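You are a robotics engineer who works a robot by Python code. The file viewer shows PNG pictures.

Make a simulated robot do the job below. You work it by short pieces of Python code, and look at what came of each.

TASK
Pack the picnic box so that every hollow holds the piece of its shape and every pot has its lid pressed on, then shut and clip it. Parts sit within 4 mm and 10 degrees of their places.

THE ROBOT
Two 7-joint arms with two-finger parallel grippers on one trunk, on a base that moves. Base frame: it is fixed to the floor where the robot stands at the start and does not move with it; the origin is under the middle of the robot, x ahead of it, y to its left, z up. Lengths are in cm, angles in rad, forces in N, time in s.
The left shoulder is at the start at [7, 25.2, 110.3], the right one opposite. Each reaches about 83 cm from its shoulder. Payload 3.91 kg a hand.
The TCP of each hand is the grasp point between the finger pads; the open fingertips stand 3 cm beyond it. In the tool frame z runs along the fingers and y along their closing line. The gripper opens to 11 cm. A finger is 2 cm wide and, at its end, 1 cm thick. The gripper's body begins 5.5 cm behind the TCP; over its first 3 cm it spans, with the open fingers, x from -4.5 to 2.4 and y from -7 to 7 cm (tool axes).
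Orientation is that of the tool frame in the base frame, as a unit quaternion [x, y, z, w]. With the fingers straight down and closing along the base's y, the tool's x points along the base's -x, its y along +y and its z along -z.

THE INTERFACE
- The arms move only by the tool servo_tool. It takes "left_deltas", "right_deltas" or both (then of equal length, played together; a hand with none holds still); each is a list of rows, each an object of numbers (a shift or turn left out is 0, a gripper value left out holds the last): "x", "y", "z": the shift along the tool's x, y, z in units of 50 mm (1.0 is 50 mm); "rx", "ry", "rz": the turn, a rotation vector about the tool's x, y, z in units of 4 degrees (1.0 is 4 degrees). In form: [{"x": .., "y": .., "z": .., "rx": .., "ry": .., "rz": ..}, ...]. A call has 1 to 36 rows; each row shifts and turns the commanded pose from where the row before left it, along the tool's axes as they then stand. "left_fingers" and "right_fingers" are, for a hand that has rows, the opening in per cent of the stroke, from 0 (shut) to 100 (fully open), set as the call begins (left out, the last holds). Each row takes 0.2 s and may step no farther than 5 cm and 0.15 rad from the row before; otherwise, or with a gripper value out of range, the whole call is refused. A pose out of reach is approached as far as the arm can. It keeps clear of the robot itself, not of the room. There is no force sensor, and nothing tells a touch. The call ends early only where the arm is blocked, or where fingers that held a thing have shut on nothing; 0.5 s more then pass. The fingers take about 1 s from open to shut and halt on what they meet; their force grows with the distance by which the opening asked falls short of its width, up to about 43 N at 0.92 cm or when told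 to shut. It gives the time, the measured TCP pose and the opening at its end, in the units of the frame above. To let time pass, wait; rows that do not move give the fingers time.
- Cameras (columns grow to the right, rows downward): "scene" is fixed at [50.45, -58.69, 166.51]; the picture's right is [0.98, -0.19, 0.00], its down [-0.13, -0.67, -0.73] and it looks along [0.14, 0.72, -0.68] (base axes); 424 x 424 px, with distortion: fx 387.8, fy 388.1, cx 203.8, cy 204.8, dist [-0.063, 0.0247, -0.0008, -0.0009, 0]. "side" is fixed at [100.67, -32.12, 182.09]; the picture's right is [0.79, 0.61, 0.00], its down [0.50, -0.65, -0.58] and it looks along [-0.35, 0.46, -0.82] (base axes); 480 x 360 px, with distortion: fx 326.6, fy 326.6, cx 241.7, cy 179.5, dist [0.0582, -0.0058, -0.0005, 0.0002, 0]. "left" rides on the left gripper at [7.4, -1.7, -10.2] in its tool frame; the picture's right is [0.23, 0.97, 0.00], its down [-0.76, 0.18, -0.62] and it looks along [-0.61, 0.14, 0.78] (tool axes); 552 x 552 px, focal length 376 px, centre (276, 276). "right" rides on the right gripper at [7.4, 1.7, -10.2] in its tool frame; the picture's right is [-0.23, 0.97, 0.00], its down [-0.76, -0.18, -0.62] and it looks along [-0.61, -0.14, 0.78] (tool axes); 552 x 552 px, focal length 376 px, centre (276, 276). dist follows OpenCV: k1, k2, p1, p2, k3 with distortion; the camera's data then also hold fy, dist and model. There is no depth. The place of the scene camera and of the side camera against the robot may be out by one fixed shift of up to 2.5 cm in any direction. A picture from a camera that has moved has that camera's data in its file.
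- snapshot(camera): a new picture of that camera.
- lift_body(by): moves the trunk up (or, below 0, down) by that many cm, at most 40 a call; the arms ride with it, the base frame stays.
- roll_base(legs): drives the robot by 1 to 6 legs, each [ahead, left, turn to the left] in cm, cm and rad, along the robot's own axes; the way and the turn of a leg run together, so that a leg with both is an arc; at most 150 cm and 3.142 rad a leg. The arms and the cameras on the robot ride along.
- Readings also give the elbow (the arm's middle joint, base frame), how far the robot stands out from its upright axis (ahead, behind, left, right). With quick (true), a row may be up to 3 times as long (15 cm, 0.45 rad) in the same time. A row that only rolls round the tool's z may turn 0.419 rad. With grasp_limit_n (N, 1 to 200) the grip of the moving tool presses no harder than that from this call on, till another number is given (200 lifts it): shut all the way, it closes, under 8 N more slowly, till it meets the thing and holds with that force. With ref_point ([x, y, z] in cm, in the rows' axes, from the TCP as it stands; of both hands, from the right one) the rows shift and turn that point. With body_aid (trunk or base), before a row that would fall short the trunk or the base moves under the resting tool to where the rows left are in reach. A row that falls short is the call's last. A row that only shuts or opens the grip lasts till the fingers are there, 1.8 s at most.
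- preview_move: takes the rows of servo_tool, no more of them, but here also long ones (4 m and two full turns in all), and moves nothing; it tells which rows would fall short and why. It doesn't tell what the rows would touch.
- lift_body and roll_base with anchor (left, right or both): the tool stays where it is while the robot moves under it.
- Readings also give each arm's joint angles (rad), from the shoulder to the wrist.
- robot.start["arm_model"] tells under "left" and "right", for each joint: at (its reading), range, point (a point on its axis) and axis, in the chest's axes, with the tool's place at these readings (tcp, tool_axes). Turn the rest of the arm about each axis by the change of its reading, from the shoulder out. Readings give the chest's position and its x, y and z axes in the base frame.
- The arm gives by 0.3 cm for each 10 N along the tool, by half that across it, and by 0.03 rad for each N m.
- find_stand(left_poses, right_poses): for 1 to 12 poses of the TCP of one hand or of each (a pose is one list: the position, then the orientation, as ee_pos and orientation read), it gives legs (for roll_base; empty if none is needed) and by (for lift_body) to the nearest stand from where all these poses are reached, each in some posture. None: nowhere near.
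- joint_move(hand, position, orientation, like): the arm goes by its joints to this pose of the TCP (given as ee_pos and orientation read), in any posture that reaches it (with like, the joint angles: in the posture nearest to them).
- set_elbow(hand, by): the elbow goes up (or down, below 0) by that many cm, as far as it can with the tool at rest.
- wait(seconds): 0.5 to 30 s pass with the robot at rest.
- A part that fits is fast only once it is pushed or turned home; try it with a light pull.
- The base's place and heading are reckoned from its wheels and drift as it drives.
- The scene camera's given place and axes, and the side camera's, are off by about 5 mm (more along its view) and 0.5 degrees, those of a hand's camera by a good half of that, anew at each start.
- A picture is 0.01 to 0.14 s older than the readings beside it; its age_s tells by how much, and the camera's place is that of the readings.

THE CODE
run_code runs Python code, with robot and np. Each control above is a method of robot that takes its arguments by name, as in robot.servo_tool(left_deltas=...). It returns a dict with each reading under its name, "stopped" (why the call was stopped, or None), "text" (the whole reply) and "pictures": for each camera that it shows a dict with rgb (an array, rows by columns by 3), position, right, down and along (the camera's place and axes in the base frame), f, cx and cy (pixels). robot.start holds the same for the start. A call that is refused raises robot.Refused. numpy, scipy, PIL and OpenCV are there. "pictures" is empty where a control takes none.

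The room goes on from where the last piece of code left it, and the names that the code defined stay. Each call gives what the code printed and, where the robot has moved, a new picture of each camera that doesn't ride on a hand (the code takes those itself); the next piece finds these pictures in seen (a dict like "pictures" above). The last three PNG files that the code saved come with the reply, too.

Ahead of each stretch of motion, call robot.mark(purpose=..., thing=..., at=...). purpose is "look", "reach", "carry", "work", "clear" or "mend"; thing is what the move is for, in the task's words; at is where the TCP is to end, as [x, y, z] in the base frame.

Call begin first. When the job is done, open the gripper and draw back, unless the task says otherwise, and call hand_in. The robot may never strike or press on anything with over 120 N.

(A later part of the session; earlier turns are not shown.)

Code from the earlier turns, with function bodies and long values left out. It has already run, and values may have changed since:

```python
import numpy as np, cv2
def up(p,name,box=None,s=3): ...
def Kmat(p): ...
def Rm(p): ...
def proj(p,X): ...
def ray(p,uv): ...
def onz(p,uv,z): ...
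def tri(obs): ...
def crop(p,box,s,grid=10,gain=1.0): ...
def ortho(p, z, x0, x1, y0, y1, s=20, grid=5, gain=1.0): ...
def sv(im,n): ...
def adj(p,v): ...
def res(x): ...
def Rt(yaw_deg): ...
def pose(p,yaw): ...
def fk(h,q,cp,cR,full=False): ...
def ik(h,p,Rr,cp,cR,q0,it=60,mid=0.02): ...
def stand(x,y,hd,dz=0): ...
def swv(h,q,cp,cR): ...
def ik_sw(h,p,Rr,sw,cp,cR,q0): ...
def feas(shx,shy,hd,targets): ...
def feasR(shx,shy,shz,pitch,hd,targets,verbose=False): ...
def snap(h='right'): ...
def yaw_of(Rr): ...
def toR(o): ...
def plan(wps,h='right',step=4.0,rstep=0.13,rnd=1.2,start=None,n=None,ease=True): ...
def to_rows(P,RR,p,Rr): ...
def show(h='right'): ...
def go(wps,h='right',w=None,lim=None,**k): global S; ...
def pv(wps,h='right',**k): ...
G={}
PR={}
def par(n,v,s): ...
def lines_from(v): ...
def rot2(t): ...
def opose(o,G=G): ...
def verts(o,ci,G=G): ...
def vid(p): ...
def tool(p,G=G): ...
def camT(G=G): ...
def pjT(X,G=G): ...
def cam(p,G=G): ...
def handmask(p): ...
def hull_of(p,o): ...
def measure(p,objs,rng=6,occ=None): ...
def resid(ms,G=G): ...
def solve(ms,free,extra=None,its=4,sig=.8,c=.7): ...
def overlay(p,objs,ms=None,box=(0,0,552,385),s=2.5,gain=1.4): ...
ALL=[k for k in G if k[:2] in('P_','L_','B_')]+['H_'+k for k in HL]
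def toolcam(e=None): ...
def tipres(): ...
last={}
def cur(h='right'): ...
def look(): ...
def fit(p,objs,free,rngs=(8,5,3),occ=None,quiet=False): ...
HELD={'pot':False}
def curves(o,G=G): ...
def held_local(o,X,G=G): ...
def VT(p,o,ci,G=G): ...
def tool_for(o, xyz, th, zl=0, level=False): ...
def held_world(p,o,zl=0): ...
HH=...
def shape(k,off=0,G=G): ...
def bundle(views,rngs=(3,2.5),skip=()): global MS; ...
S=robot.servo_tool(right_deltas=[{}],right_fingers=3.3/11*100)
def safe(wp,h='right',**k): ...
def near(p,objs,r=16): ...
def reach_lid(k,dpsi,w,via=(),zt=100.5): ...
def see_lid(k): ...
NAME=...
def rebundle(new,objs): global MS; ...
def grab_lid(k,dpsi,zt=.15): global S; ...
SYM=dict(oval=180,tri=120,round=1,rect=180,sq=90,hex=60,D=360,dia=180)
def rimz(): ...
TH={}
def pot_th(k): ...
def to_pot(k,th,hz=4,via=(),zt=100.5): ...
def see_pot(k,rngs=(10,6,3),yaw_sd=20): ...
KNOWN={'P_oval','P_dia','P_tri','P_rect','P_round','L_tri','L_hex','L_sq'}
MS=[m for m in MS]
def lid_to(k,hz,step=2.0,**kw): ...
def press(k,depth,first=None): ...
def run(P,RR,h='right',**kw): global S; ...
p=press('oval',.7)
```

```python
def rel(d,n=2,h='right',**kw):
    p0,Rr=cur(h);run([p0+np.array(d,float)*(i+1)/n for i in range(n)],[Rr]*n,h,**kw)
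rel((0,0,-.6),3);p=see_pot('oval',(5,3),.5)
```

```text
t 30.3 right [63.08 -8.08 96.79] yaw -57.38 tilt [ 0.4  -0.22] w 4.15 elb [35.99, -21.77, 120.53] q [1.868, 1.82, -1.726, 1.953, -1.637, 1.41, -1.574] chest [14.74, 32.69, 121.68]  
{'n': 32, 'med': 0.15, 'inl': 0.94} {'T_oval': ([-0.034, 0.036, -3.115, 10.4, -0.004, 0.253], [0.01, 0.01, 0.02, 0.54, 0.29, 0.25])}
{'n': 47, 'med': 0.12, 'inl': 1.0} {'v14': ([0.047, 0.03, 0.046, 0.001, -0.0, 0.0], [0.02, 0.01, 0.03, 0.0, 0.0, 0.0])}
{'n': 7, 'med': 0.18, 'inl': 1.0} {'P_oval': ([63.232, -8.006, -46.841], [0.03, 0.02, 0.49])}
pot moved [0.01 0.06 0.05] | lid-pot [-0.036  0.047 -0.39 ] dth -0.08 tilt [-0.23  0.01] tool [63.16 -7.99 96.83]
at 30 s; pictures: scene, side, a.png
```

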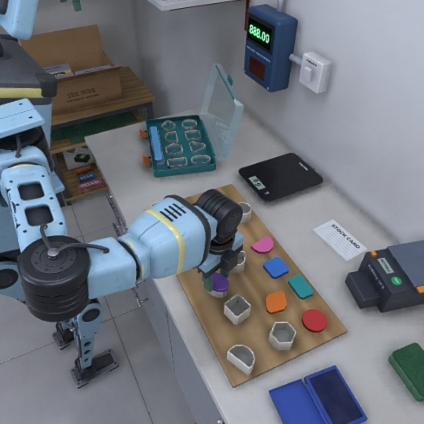

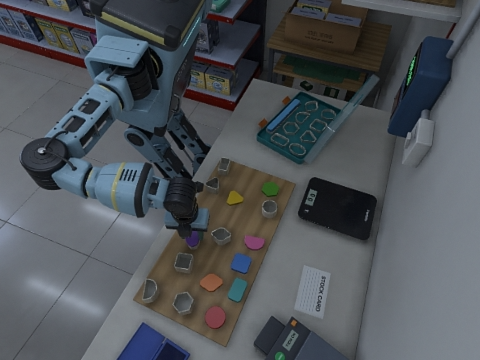

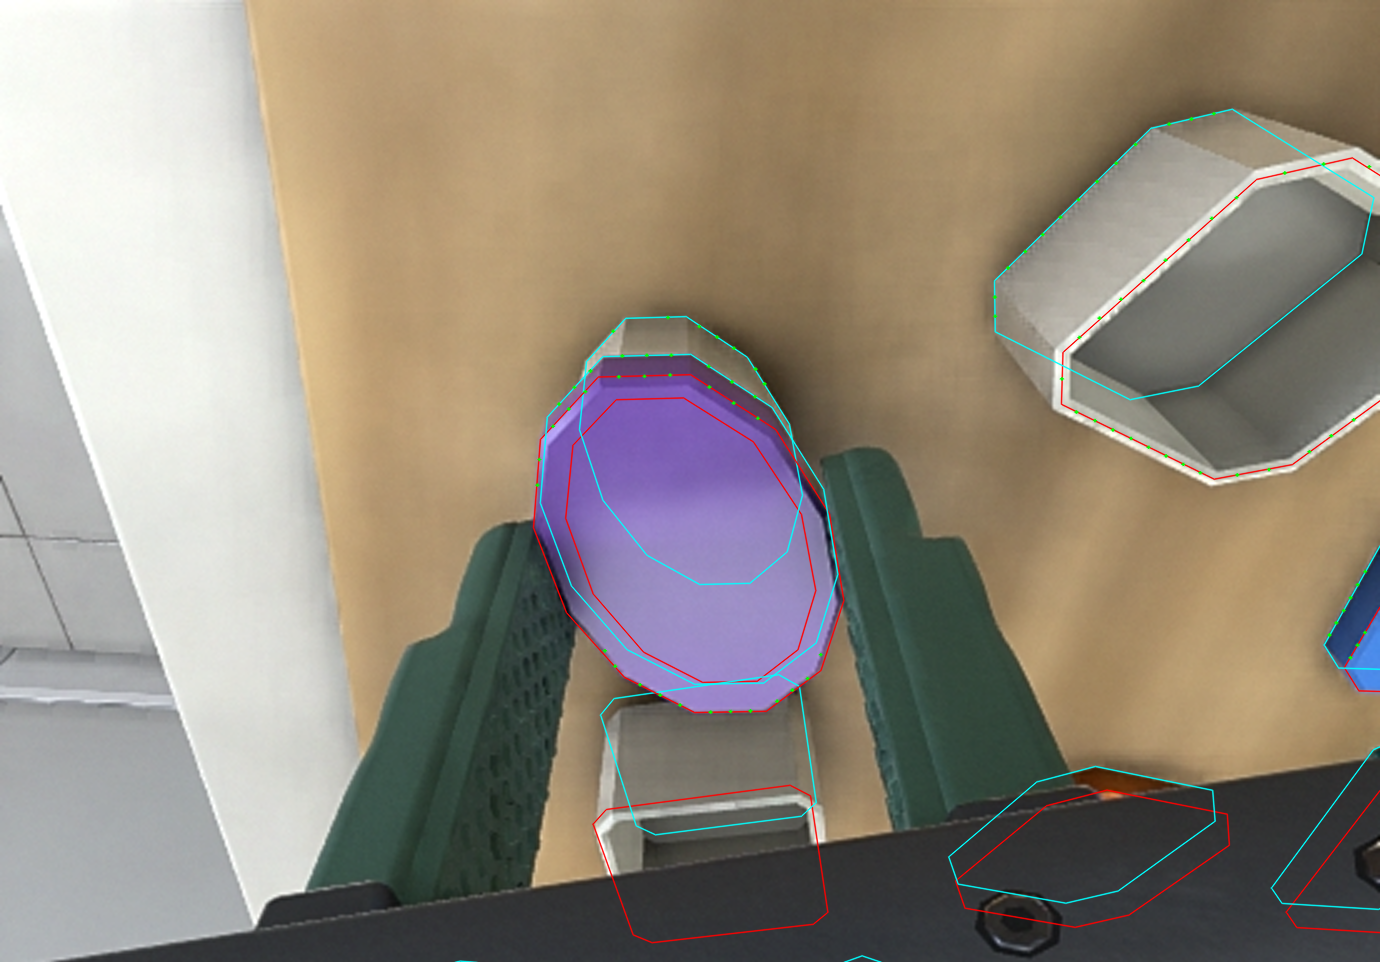

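```python
print(S['text'])
print(robot.preview_move(right_deltas=[{'z':12}])['text'])
p=see_pot('oval',(5,3),.5)
sc=robot.snapshot(camera='scene')['pictures']['scene'];sd_=robot.snapshot(camera='side')['pictures']['side']
sv(np.hstack([crop(sc,(190,250,250,310),10,0,1.3),crop(sd_,(165,205,225,265),10,0,1.8)]),'b.png')
```

```text
time: 30.3
left_ee_pos: [34.68, 75.72, 133.71]
left_orientation: [-0.213, 0.977, 0.0, 0.001]
left_grip_width: 11.02
left_joint angles: [0.108, 2.426, 0.653, 1.702, 2.449, -1.7, 0.578]
left_elbow: [4.69, 77.95, 146.29]
right_ee_pos: [63.08, -8.08, 96.79]
right_orientation: [0.48, 0.877, 0.0, 0.004]
right_grip_width: 4.15
right_joint angles: [1.868, 1.82, -1.726, 1.953, -1.637, 1.41, -1.574]
right_elbow: [35.99, -21.77, 120.53]
right joints allow a turn about the tool's z of: [4.538, -1.396]
trunk travel left (down, up): [-46.6, 4.8]
robot x, y, heading: [13.73, 31.74, 0.429]
stands out: [42.8, 28.0, 53.9, 64.4]
chest position: [14.74, 32.69, 121.68]
chest axes: [[0.8662, 0.3958, -0.305], [-0.416, 0.9094, -0.0011], [0.2769, 0.1278, 0.9524]]
right hand would fall short: row 1 (row 1: the arm is stretched; short by 16.3 cm and 0.0 rad; the last pose is in reach with the trunk moved by -20.0 cm; with body_aid the robot looks for a place from which the rows are in reach)
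{'n': 32, 'med': 0.15, 'inl': 0.94} {'T_oval': ([-0.034, 0.035, -3.115, 10.393, -0.005, 0.247], [0.01, 0.01, 0.02, 0.53, 0.29, 0.25])}
{'n': 47, 'med': 0.11, 'inl': 1.0} {'v15': ([0.048, 0.03, 0.044, 0.001, -0.0, 0.0], [0.02, 0.01, 0.03, 0.0, 0.0, 0.0])}
{'n': 7, 'med': 0.25, 'inl': 1.0} {'P_oval': ([63.235, -8.005, -46.789], [0.03, 0.02, 0.49])}
pot moved [0.   0.   0.05] | lid-pot [-0.038  0.047 -0.392] dth -0.14 tilt [-0.24  0.02] tool [63.17 -7.99 96.82]
at 30 s; pictures: scene, side, a.png, b.png
```

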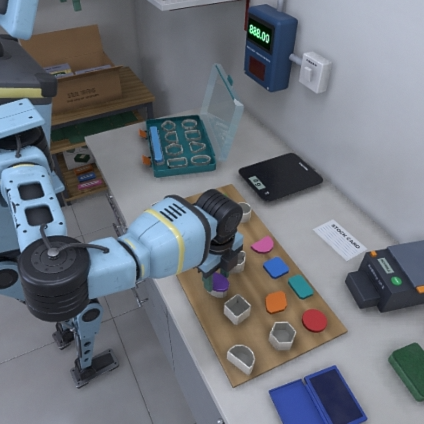

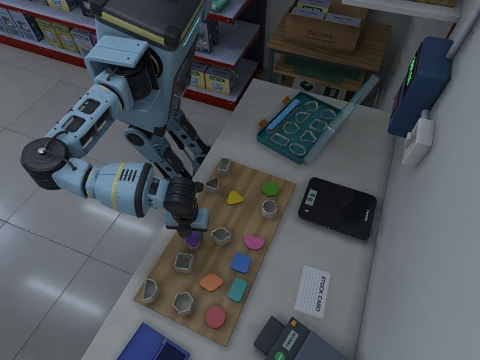

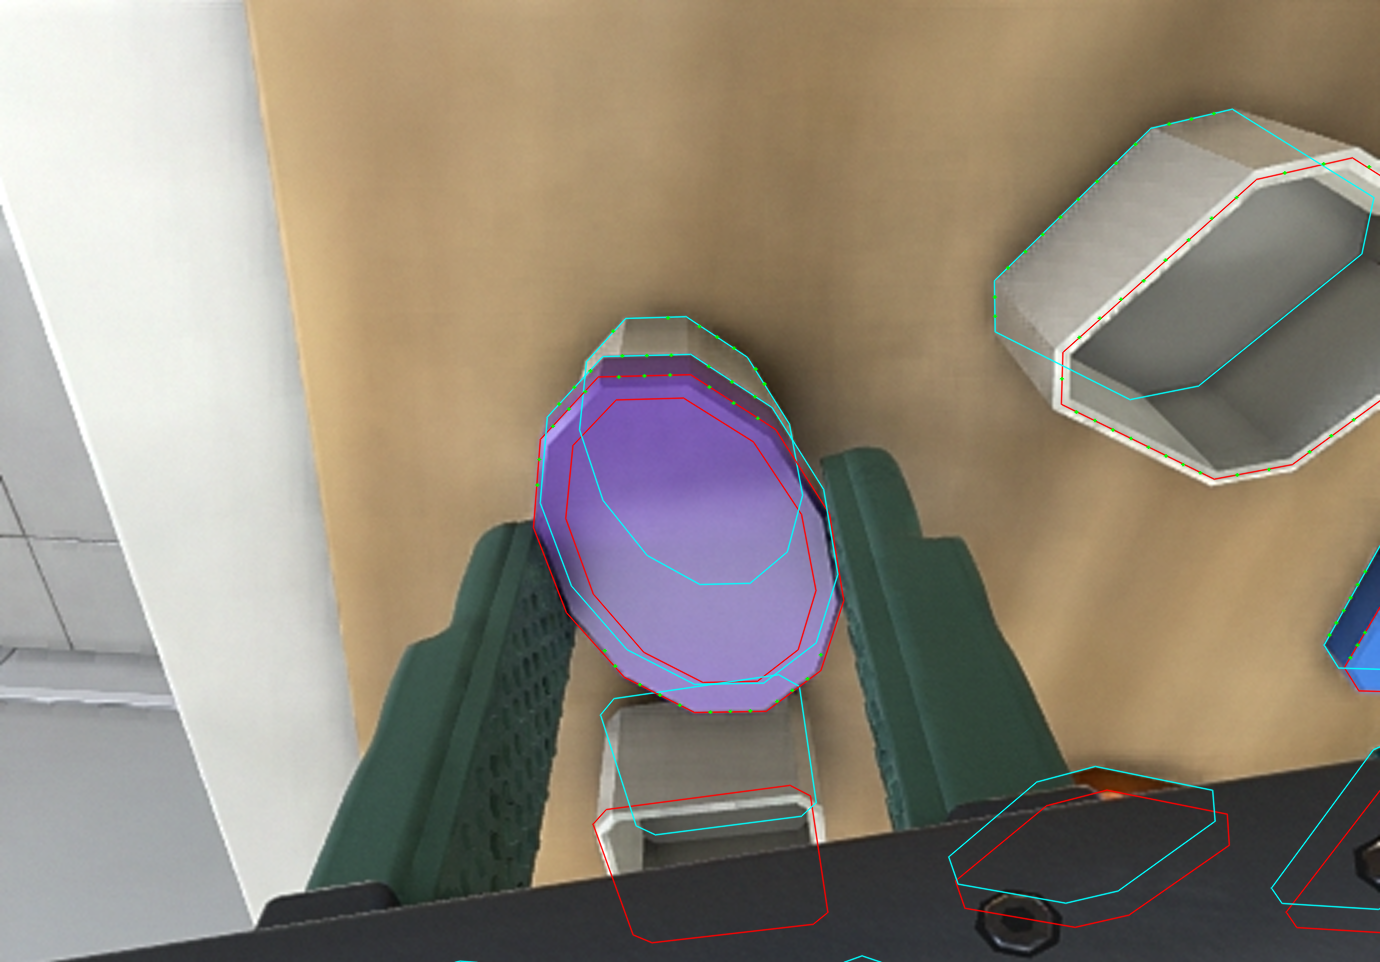

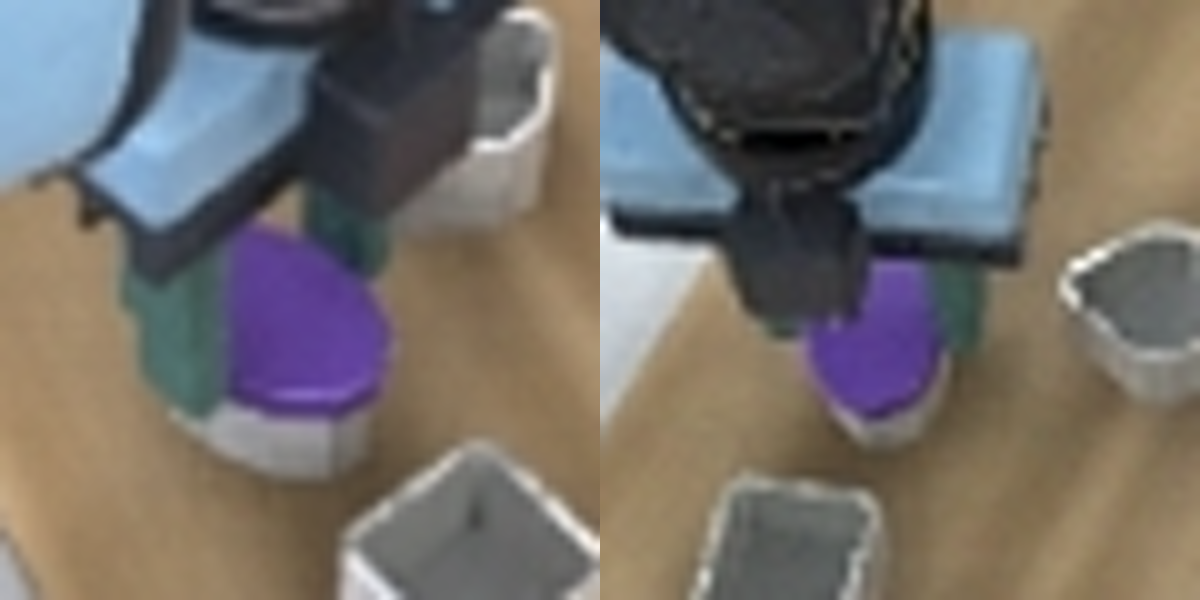

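```python
rel((0,0,-.65),3);p=see_pot('oval',(5,3),.5)
```

```text
t 31.1 right [63.11 -8.03 96.74] yaw -57.23 tilt [ 0.77 -0.03] w 4.13 elb [35.99, -22.0, 120.85] q [1.862, 1.82, -1.728, 1.951, -1.637, 1.398, -1.578] chest [14.69, 32.85, 121.78]  
{'n': 32, 'med': 0.14, 'inl': 0.94} {'T_oval': ([-0.026, 0.028, -3.109, 9.986, -0.04, 0.216], [0.01, 0.01, 0.02, 0.54, 0.29, 0.25])}
{'n': 50, 'med': 0.1, 'inl': 1.0} {'v16': ([0.073, 0.061, 0.035, 0.001, 0.0, 0.0], [0.02, 0.01, 0.03, 0.0, 0.0, 0.0])}
{'n': 8, 'med': 0.18, 'inl': 1.0} {'P_oval': ([63.259, -7.94, -46.763], [0.02, 0.02, 0.49])}
pot moved [0.02 0.07 0.03] | lid-pot [-0.013  0.024 -0.455] dth -0.51 tilt [-0.65 -0.12] tool [63.19 -7.95 96.75]
at 31 s; pictures: scene, side, a.png
```

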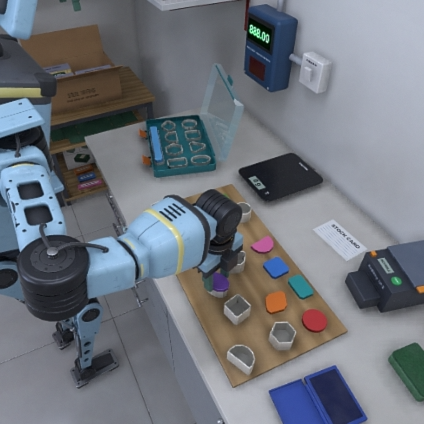

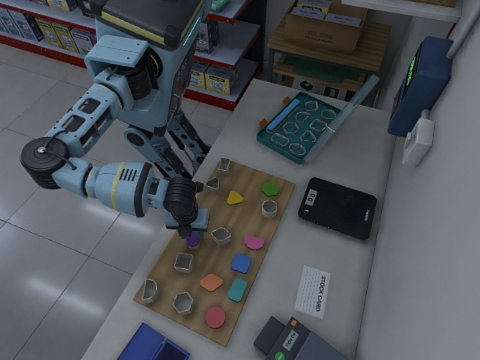

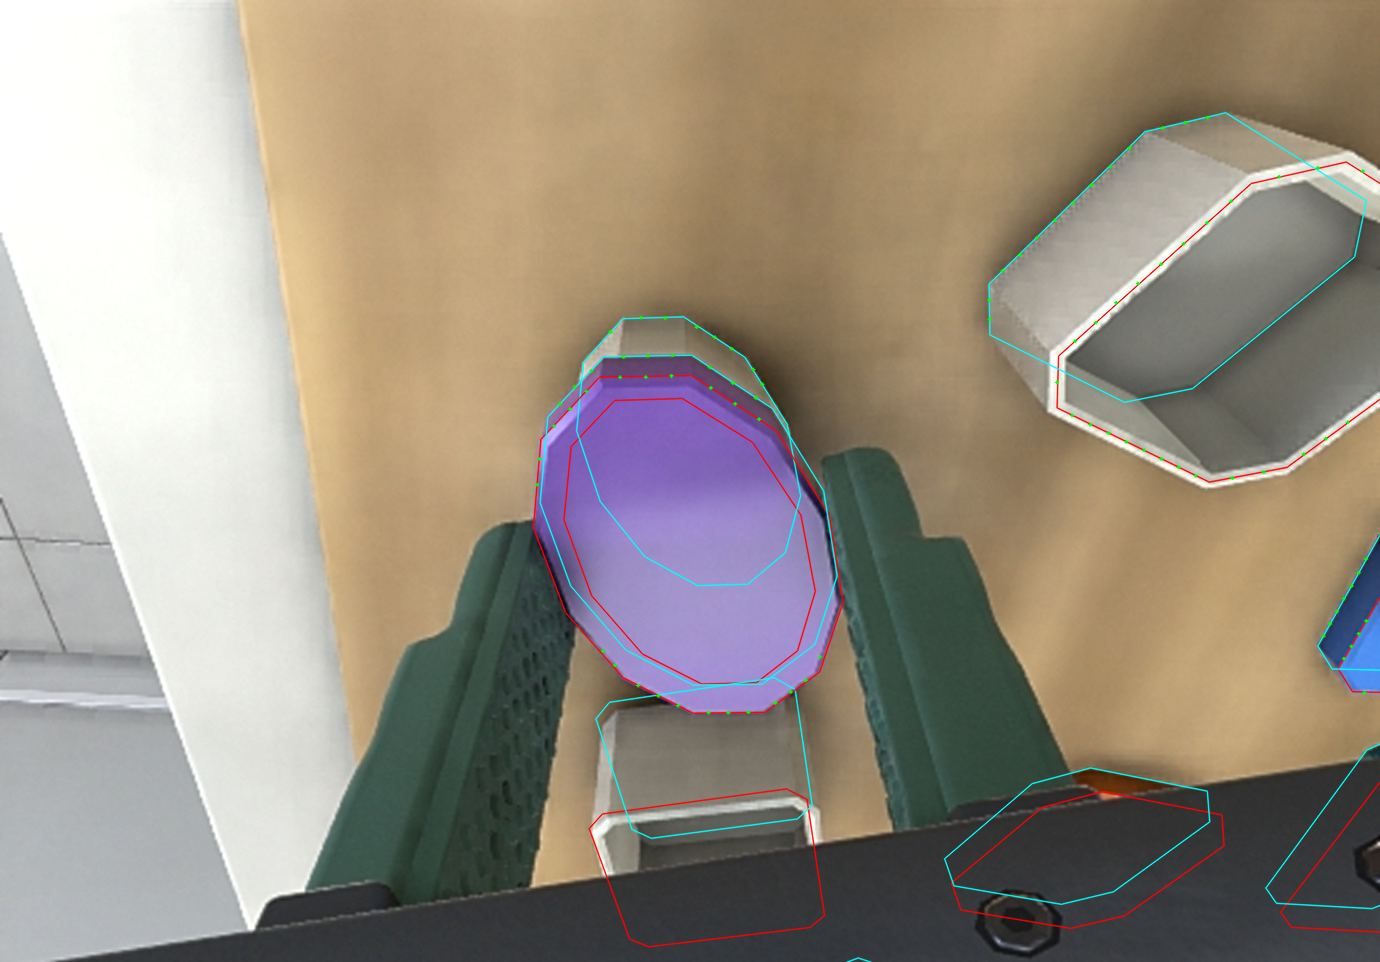

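```python
robot.mark(purpose='work',thing='oval lid',at=[63.2,-8,98])
rel((0,0,2.4),4);p=see_pot('oval',(5,3),.5)
sv(np.hstack([crop(seen['scene'],(190,250,250,310),10,0,1.3),crop(robot.snapshot(camera='scene')['pictures']['scene'],(190,250,250,310),10,0,1.3)]),'b.png')
```

```text
t 32.3 right [63.21 -7.94 97.67] yaw -57.23 tilt [0.21 0.15] w 4.13 elb [35.68, -21.92, 120.64] q [1.908, 1.831, -1.723, 1.96, -1.625, 1.449, -1.581] chest [15.11, 32.59, 121.79]  
{'n': 32, 'med': 0.17, 'inl': 0.97} {'T_oval': ([-0.017, 0.025, -3.108, 9.929, -0.038, 0.213], [0.01, 0.01, 0.02, 0.52, 0.29, 0.25])}
{'n': 61, 'med': 0.1, 'inl': 1.0} {'v17': ([0.054, 0.008, 0.001, 0.0, -0.0, 0.0], [0.02, 0.01, 0.03, 0.0, 0.0, 0.0])}
{'n': 7, 'med': 0.13, 'inl': 0.86} {'P_oval': ([63.153, -8.04, -46.774], [0.03, 0.02, 0.49])}
pot moved [-0.11 -0.1  -0.01] | lid-pot [0.11  0.094 0.545] dth -0.48 tilt [-0.12 -0.29] tool [63.24 -7.98 97.75]
at 32 s; pictures: scene, side, a.png, b.png
```

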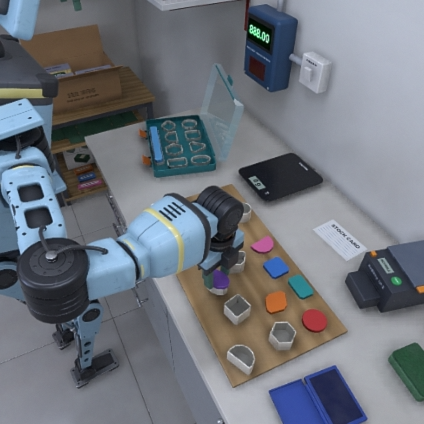

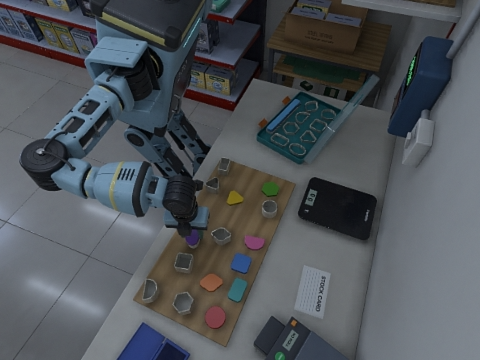

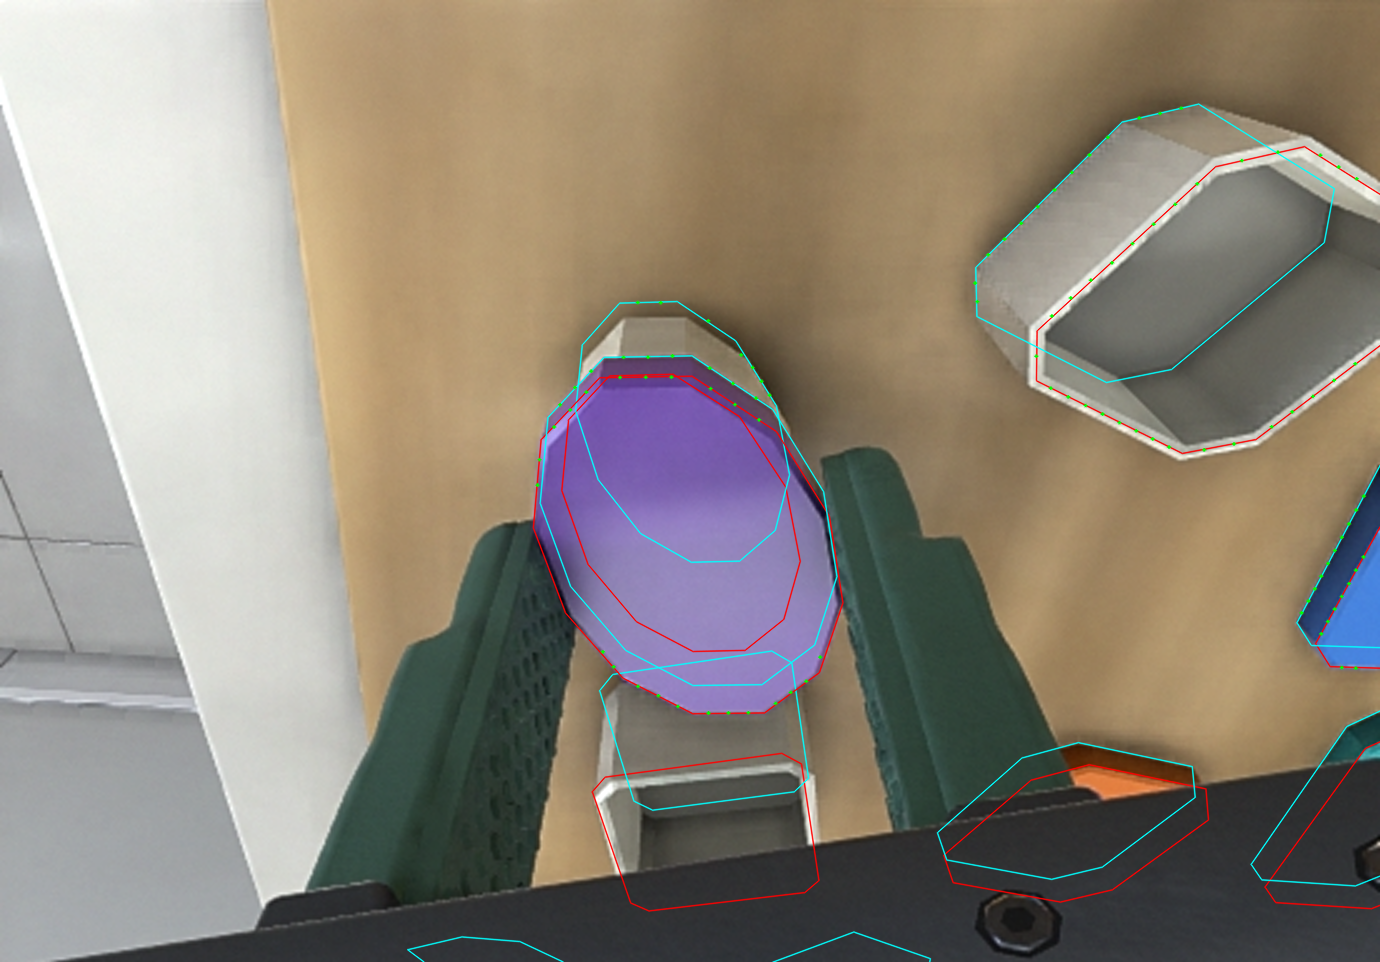

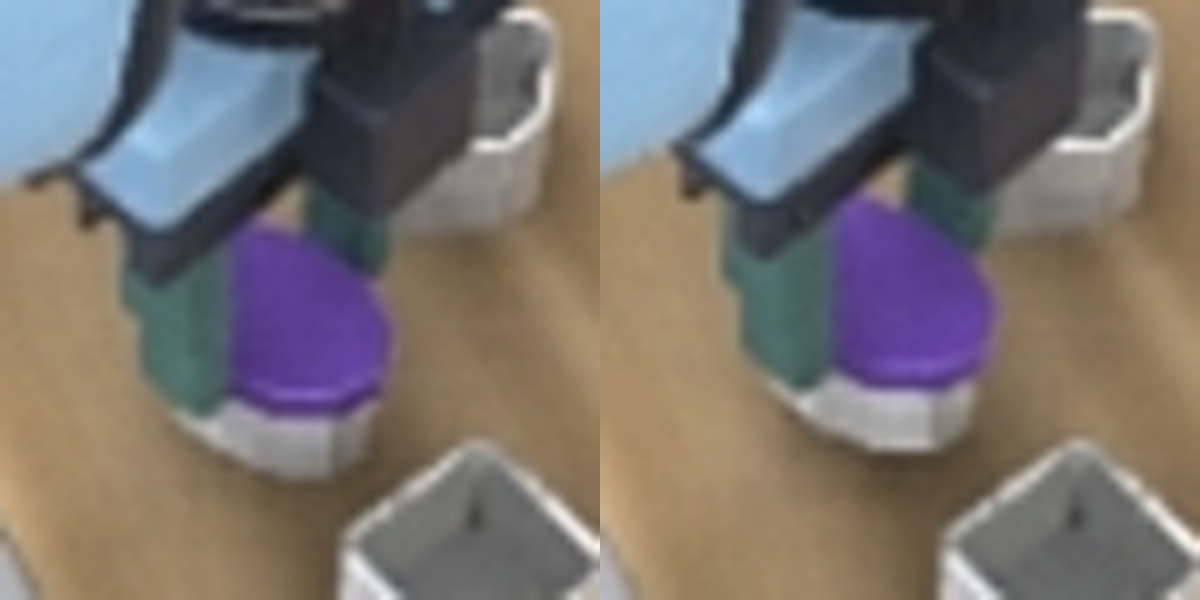

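```python
par('hang',[2.8],.1)
HTH={}
def hol_th(k):
    if k=='round':return HTH[k]
    t=opose('H_'+k)[2];return t+SYM[k]*np.round((HTH[k]-t)/SYM[k])
def to_hollow(k,th,hz=1.0,via=(),zt=102.4):
    HELD['pot']=True
    if 'P_'+k in ALL:ALL.remove('P_'+k)
    HTH[k]=th;o='T_'+k;q=opose('H_'+k);p,Rr=cur();pt,Rn=tool_for(o,(q[0],q[1],G['z'][4]+hz),hol_th(k),-G['hang'][0])
    wp=[((p[0],p[1],zt),Rr)]+list(via)+[((pt[0],pt[1],zt),Rn),(pt,Rn)]
    safe(wp,rnd=.8);robot.mark(purpose='carry',thing=NAME[k]+' pot with its lid',at=[pt[0],pt[1],pt[2]-hz-1]);go(wp,rnd=.8);return see_hol(k)
DONE=[]
def see_hol(k,rngs=(10,6,3)):
    o='T_'+k;p=look();m=fit(p,[o],[o],(6,3));m+=fit(p,HH+DONE,[p['id']],rngs,ALL+DONE+[o])
    X,th,tl=held_world(p,o,-G['hang'][0]);print('pot-hollow',np.round(X-np.r_[opose('H_'+k)[:2],G['z'][4]],3),'dth %.2f'%((th-hol_th(k)+180)%360-180),'tilt',np.round(tl,2),'tool',np.round(tool(p)[0],2))
    sv(overlay(p,HH+DONE+[o],m,gain=1.7),'a.png');return p
p=to_hollow('oval',0,2.5,via=[((66,28,102.4),-20)])
```

```text
t 35.8 right [ 69.09  40.74 100.73] yaw -10.10 tilt [-0.08  0.35] w 4.13 elb [60.83, 11.3, 121.36] q [1.892, 0.506, -1.628, 1.468, -1.555, 1.515, -1.574] chest [15.02, 32.51, 121.59]  
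{'n': 41, 'med': 0.2, 'inl': 1.0} {'T_oval': ([-0.012, 0.018, -3.121, 10.178, -0.234, 0.194], [0.01, 0.01, 0.02, 0.44, 0.22, 0.2])}
{'n': 105, 'med': 0.2, 'inl': 1.0} {'v18': ([-0.053, -0.088, -0.061, -0.001, 0.001, 0.0], [0.02, 0.02, 0.02, 0.0, 0.0, 0.0])}
pot-hollow [ 1.50e-01 -1.00e-03  2.49e+00] dth 0.20 tilt [ 0.36 -0.03] tool [ 69.04  40.66 100.67]
at 36 s; pictures: scene, side, a.png
```

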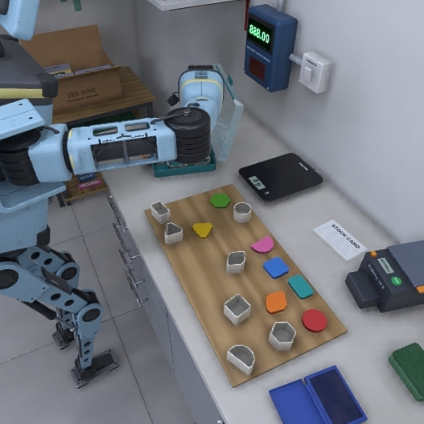

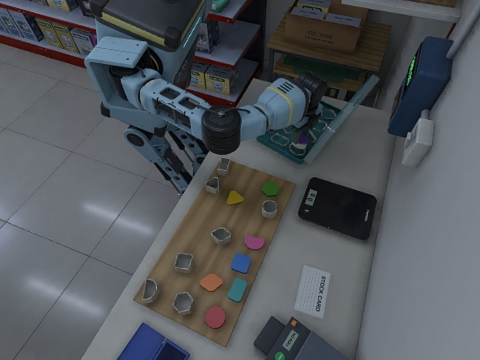

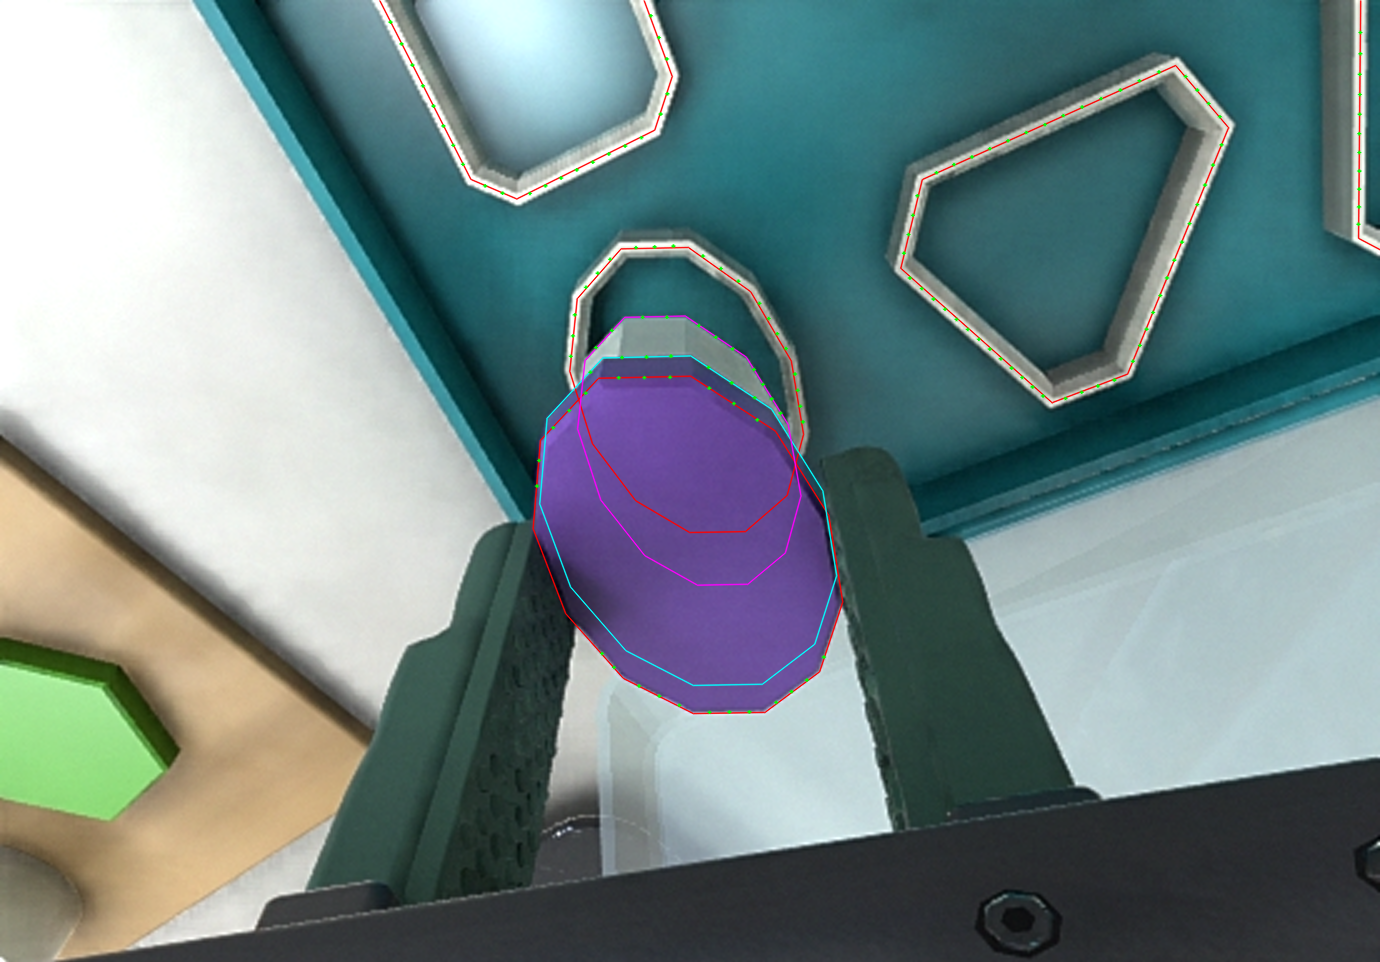

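```python
# freeze calibration data of things that have moved
MS=[m for m in MS if m[1] not in('P_oval','L_oval')]+[]
def insert(k,depth=1.2):
    q=opose('H_'+k);o='T_'+k;hg=-G['hang'][0];h0=held_world(last['right'],o,hg)[0][2]-G['z'][4]
    hs=([h0*.6] if h0>1.5 else [])+[min(.5,h0*.5),.1,-.35,-.8,-depth]
    ps=[tool_for(o,(q[0],q[1],G['z'][4]+h),hol_th(k),hg) for h in hs];run([a for a,b in ps],[b for a,b in ps]);return see_hol(k,(6,4,3))
PH1=p
p=insert('oval')
```

```text
t 37.4 right [68.97 40.7  97.27] yaw -10.44 tilt [-0.01 -0.11] w 4.13 elb [60.54, 11.36, 119.43] q [1.836, 0.497, -1.651, 1.457, -1.597, 1.466, -1.567] chest [14.95, 32.63, 121.77]  
{'n': 42, 'med': 0.18, 'inl': 0.88} {'T_oval': ([-0.016, 0.018, -3.092, 9.88, -0.194, 0.056], [0.01, 0.01, 0.02, 0.44, 0.24, 0.22])}
{'n': 80, 'med': 0.29, 'inl': 0.97} {'v19': ([-0.052, 0.01, -0.045, -0.0, 0.001, 0.0], [0.01, 0.01, 0.02, 0.0, 0.0, 0.0])}
pot-hollow [-0.018 -0.007 -0.945] dth -0.50 tilt [0.15 0.3 ] tool [68.86 40.69 97.21]
at 37 s; pictures: scene, side, a.png
```

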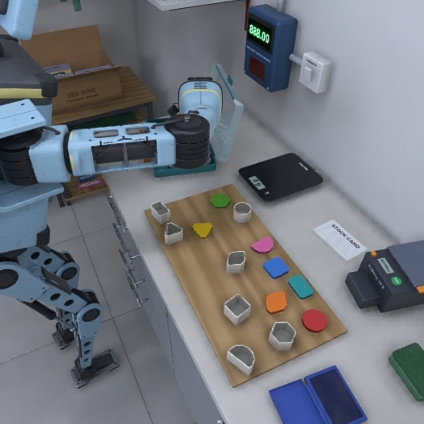

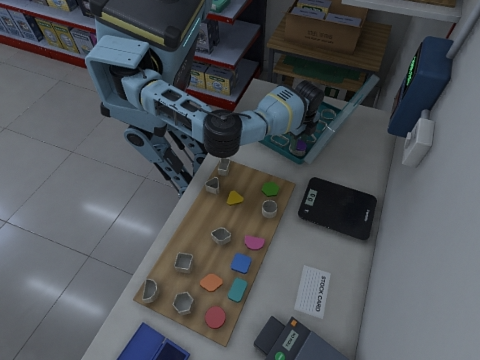

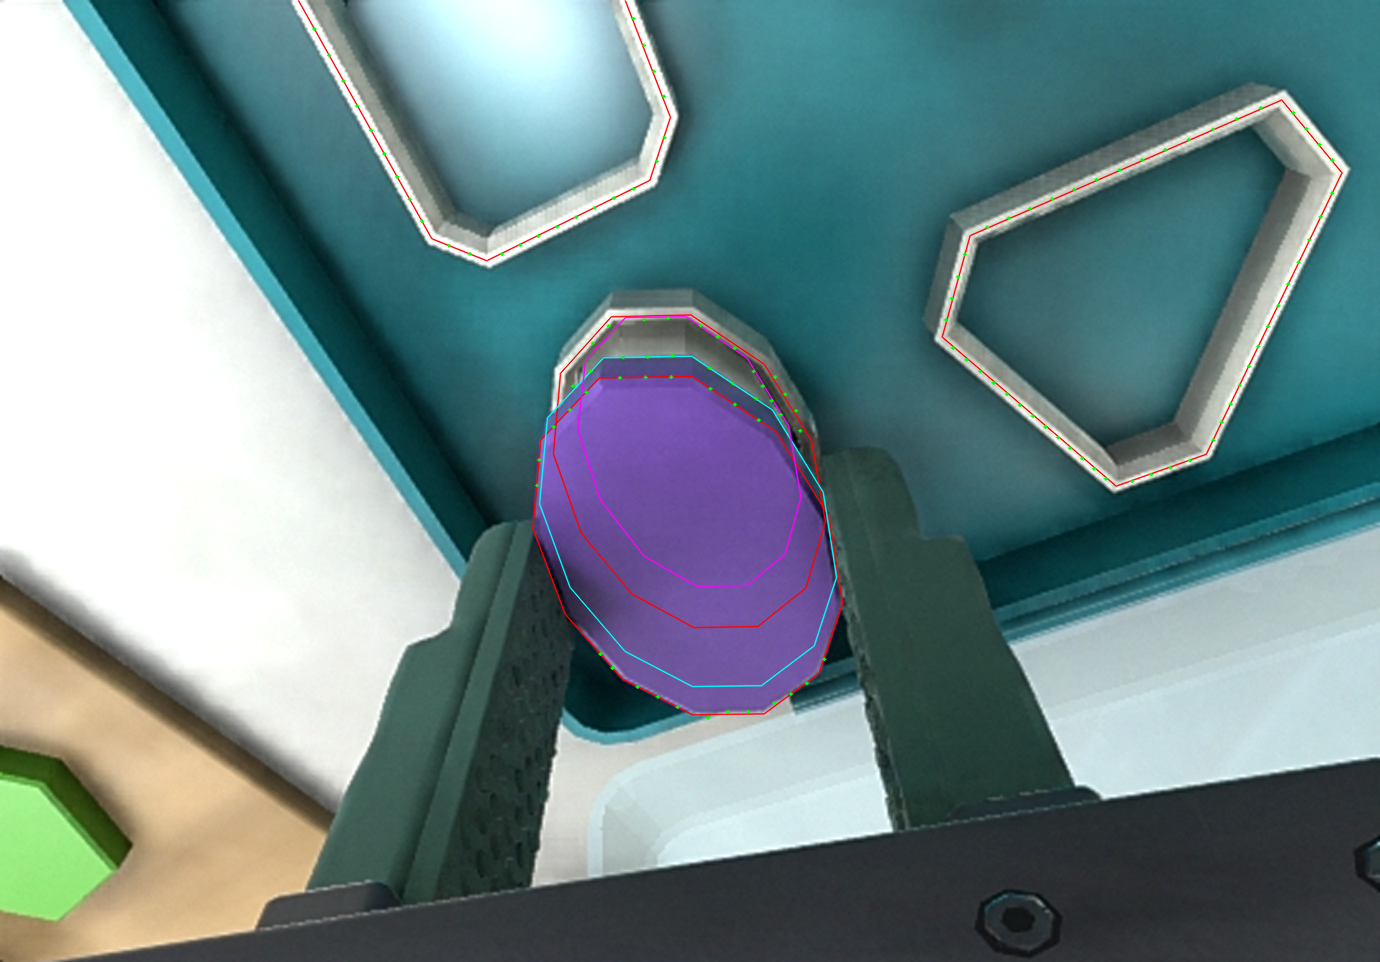

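```python
c=cam(p);sv(crop(p,(360,25,552,205),7,10,1.7),'b.png')
im=crop(p,(360,25,552,205),7,0,1.7);q=opose('H_tri')
for off,z,col in((.42,0,(255,0,0)),(.42,-.95,(255,255,0)),(.1,-.95,(255,0,255))):
    v=shape('tri',off)@rot2(q[2]).T+q[:2];uv=proj(c,np.c_[v,np.full(6,G['z'][4]+z)]);cv2.polylines(im,[np.round((uv-(360,25)+.5)*7).astype(np.int32)],True,col,1)
sv(im,'b.png')
```

```text
at 37 s; pictures: b.png
```

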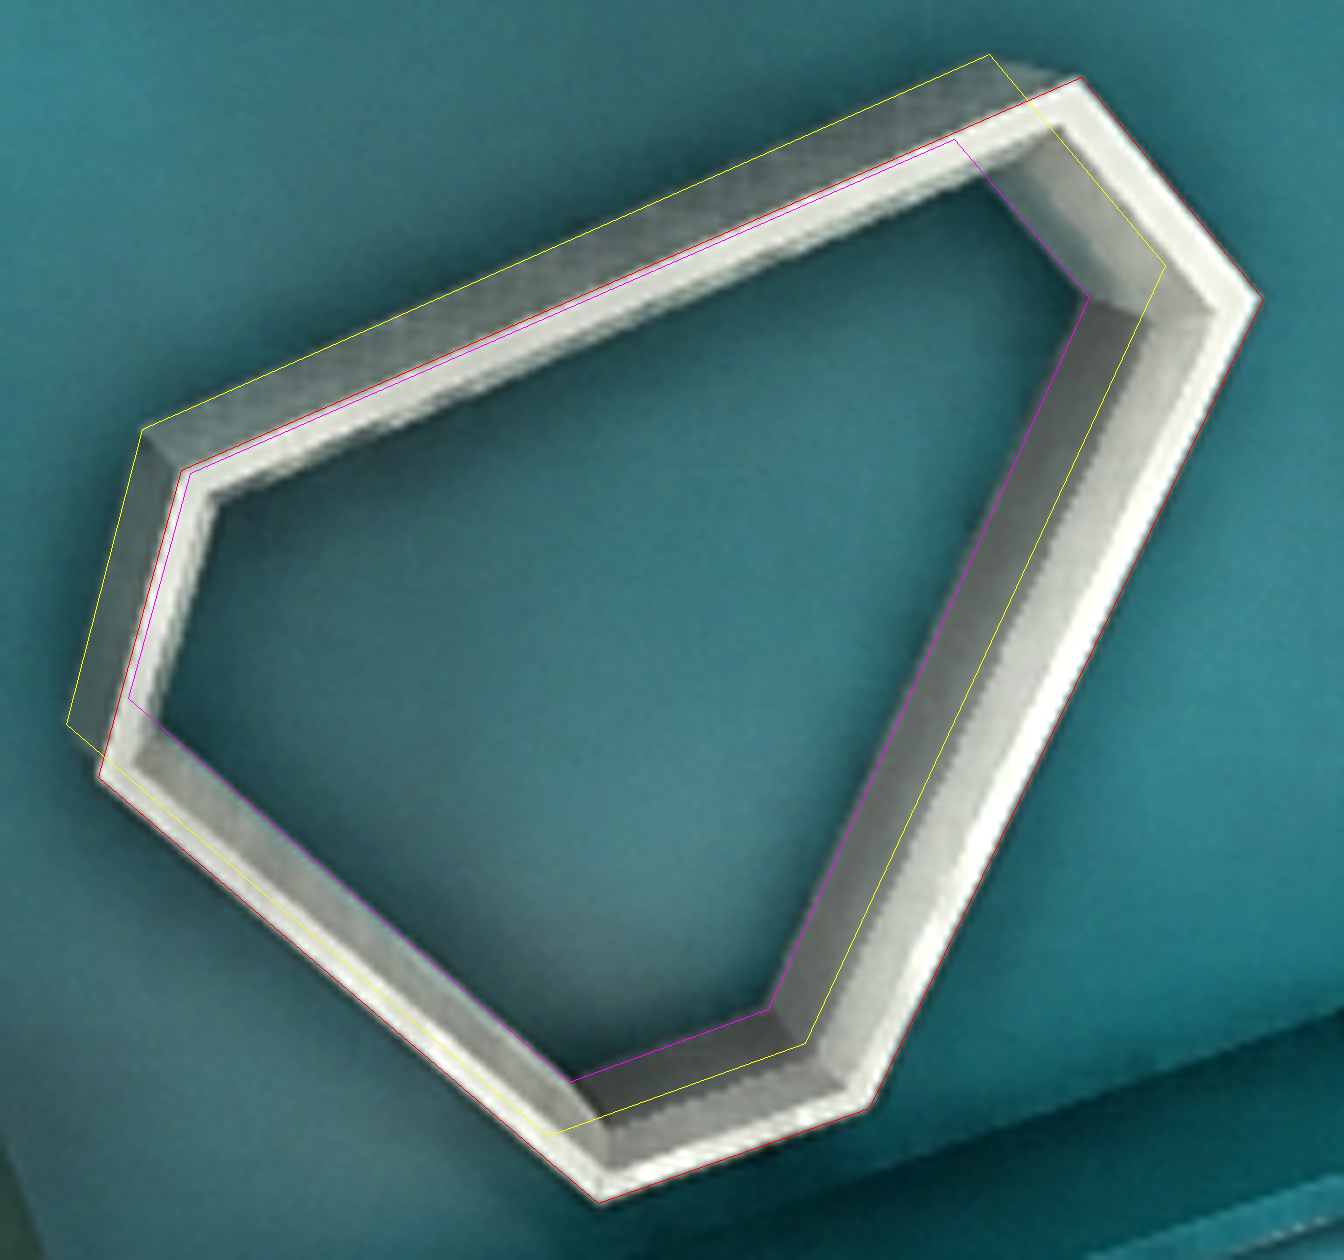

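```python
_opose=opose
def opose(o,G=G):
    if o[0]=='F':return _opose('H_'+o[2:],G)+G[o]
    return _opose(o,G)
_curves2=curves
def curves(o,G=G):
    if o[0]!='F':return _curves2(o,G)
    z=G['z'];f=G['off'];b=z[4]-.95+2.8
    return [('top',f[0],b+z[2]),('bot',f[0],b),('bot',.42,z[4]-.95)]
def grip_off(k,dpsi):
    v=shape(k,G['off'][0])@rot2(-dpsi).T;return (v[:,1].max()+v[:,1].min())/2,np.ptp(v[:,1])
def lid_pt(k,dpsi):
    l=G['L_'+k];psi=l[2]+dpsi;c,w=grip_off(k,dpsi);return l[:2]+rot2(psi)@[0,c],psi,w
def reach_lid(k,dpsi,via=(),zt=100.5,extra=1.4,hz=96.):
    xy,psi,w=lid_pt(k,dpsi);p,Rr=cur()
    wp=[((p[0],p[1],max(zt,p[2])),Rr)]+list(via)+[((*xy,zt-.5),psi),((*xy,hz),psi)]
    safe(wp);robot.mark(purpose='reach',thing=NAME[k]+' lid',at=[*xy,94.0])
    go(wp,w=w+extra);return see_lid(k)
def see_lid(k):
    p=look();o='L_'+k;old=G[o].copy();oth=[x for x in near(p,ALL) if x!=o and x in KNOWN]
    m=fit(p,oth,[p['id']],(6,4,3),ALL);PR[o]=(old.copy(),np.array([2,2,20. if k!='round' else .01]));m+=fit(p,[o],[o],(12,8,5,3),ALL);print('lid moved',np.round(G[o]-old,2),'tool',np.round(tool(p)[0],2))
    sv(overlay(p,near(p,ALL),m),'a.png');return p
def grab_lid(k,dpsi,zt=.15):
    global S
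    xy,psi,w=lid_pt(k,dpsi);go([((*xy,G['z'][0]+3+zt),psi)],step=1.5)
    S=robot.servo_tool(right_deltas=[{}],right_fingers=0,grasp_limit_n=40);show()
    if 'L_'+k in ALL:ALL.remove('L_'+k)
    o='T_'+k;HELD.update(pot=False,o=o);p=look();c=grip_off(k,dpsi)[0];par(o,[0,-c,-3-zt,-dpsi,0,0],1)
    m=fit(p,[x for x in near(p,ALL) if x in KNOWN],[p['id']],(6,4,3),ALL+[o])
    par(o,[0,-c,G['z'][0]-tool(p)[0][2],-dpsi,0,0],[.5,.3,.04,8 if k!='round' else .01,.3,.3]);m+=fit(p,[o],[o],(8,5,3))
    print('expected width %.2f'%w,'tool',tool(p)[0],held_world(p,o));sv(overlay(p,near(p,ALL)+[o],m),'b.png');return p
def release(k,by=1.1):
    global S
    p=last['right'];X,th,tl=held_world(p,'T_'+k);q=opose('H_'+k)
    par('F_'+k,[*(X[:2]-q[:2]),0 if k=='round' else (th-hol_th(k)+180)%360-180],[.05,.05,1])
    robot.mark(purpose='clear',thing=NAME[k]+' pot with its lid',at=list(tool(p)[0]))
    S=robot.servo_tool(right_deltas=[{}],right_fingers=(S['right_grip_width']+by)/11*100);show()
    DONE.append('F_'+k);HH.remove('H_'+k);ALL.remove('H_'+k);HELD.update(pot=False,o=None)
print(grip_off('tri',-30))
release('oval')
p=reach_lid('tri',-30,via=[((66.5,33,100.5),-9)])
```

```text
(np.float64(-0.39666772851464716), np.float64(4.886265109355363))
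t 38.1 right [68.87 40.67 96.77] yaw -10.55 tilt [-0.01 -0.11] w 5.25 elb [60.8, 11.28, 119.24] q [1.833, 0.497, -1.653, 1.459, -1.602, 1.461, -1.562] chest [14.93, 32.65, 121.86]  
t 40.6 right [63.79 10.62 96.1 ] yaw -6.54 tilt [-0.12 -0.11] w 6.26 elb [48.47, -15.62, 120.16] q [1.822, 1.408, -1.702, 2.103, -1.674, 1.414, -1.895] chest [14.96, 32.66, 121.9]  
{'n': 43, 'med': 0.11, 'inl': 1.0} {'v20': ([-0.05, 0.002, -0.031, 0.002, 0.001, -0.001], [0.01, 0.02, 0.02, 0.0, 0.0, 0.0])}
{'n': 68, 'med': 0.13, 'inl': 0.99} {'L_tri': ([63.651, 11.019, 23.338], [0.01, 0.01, 0.24])}
lid moved [-0.    0.01 -0.16] tool [63.68 10.68 96.07]
at 41 s; pictures: scene, side, a.png
```

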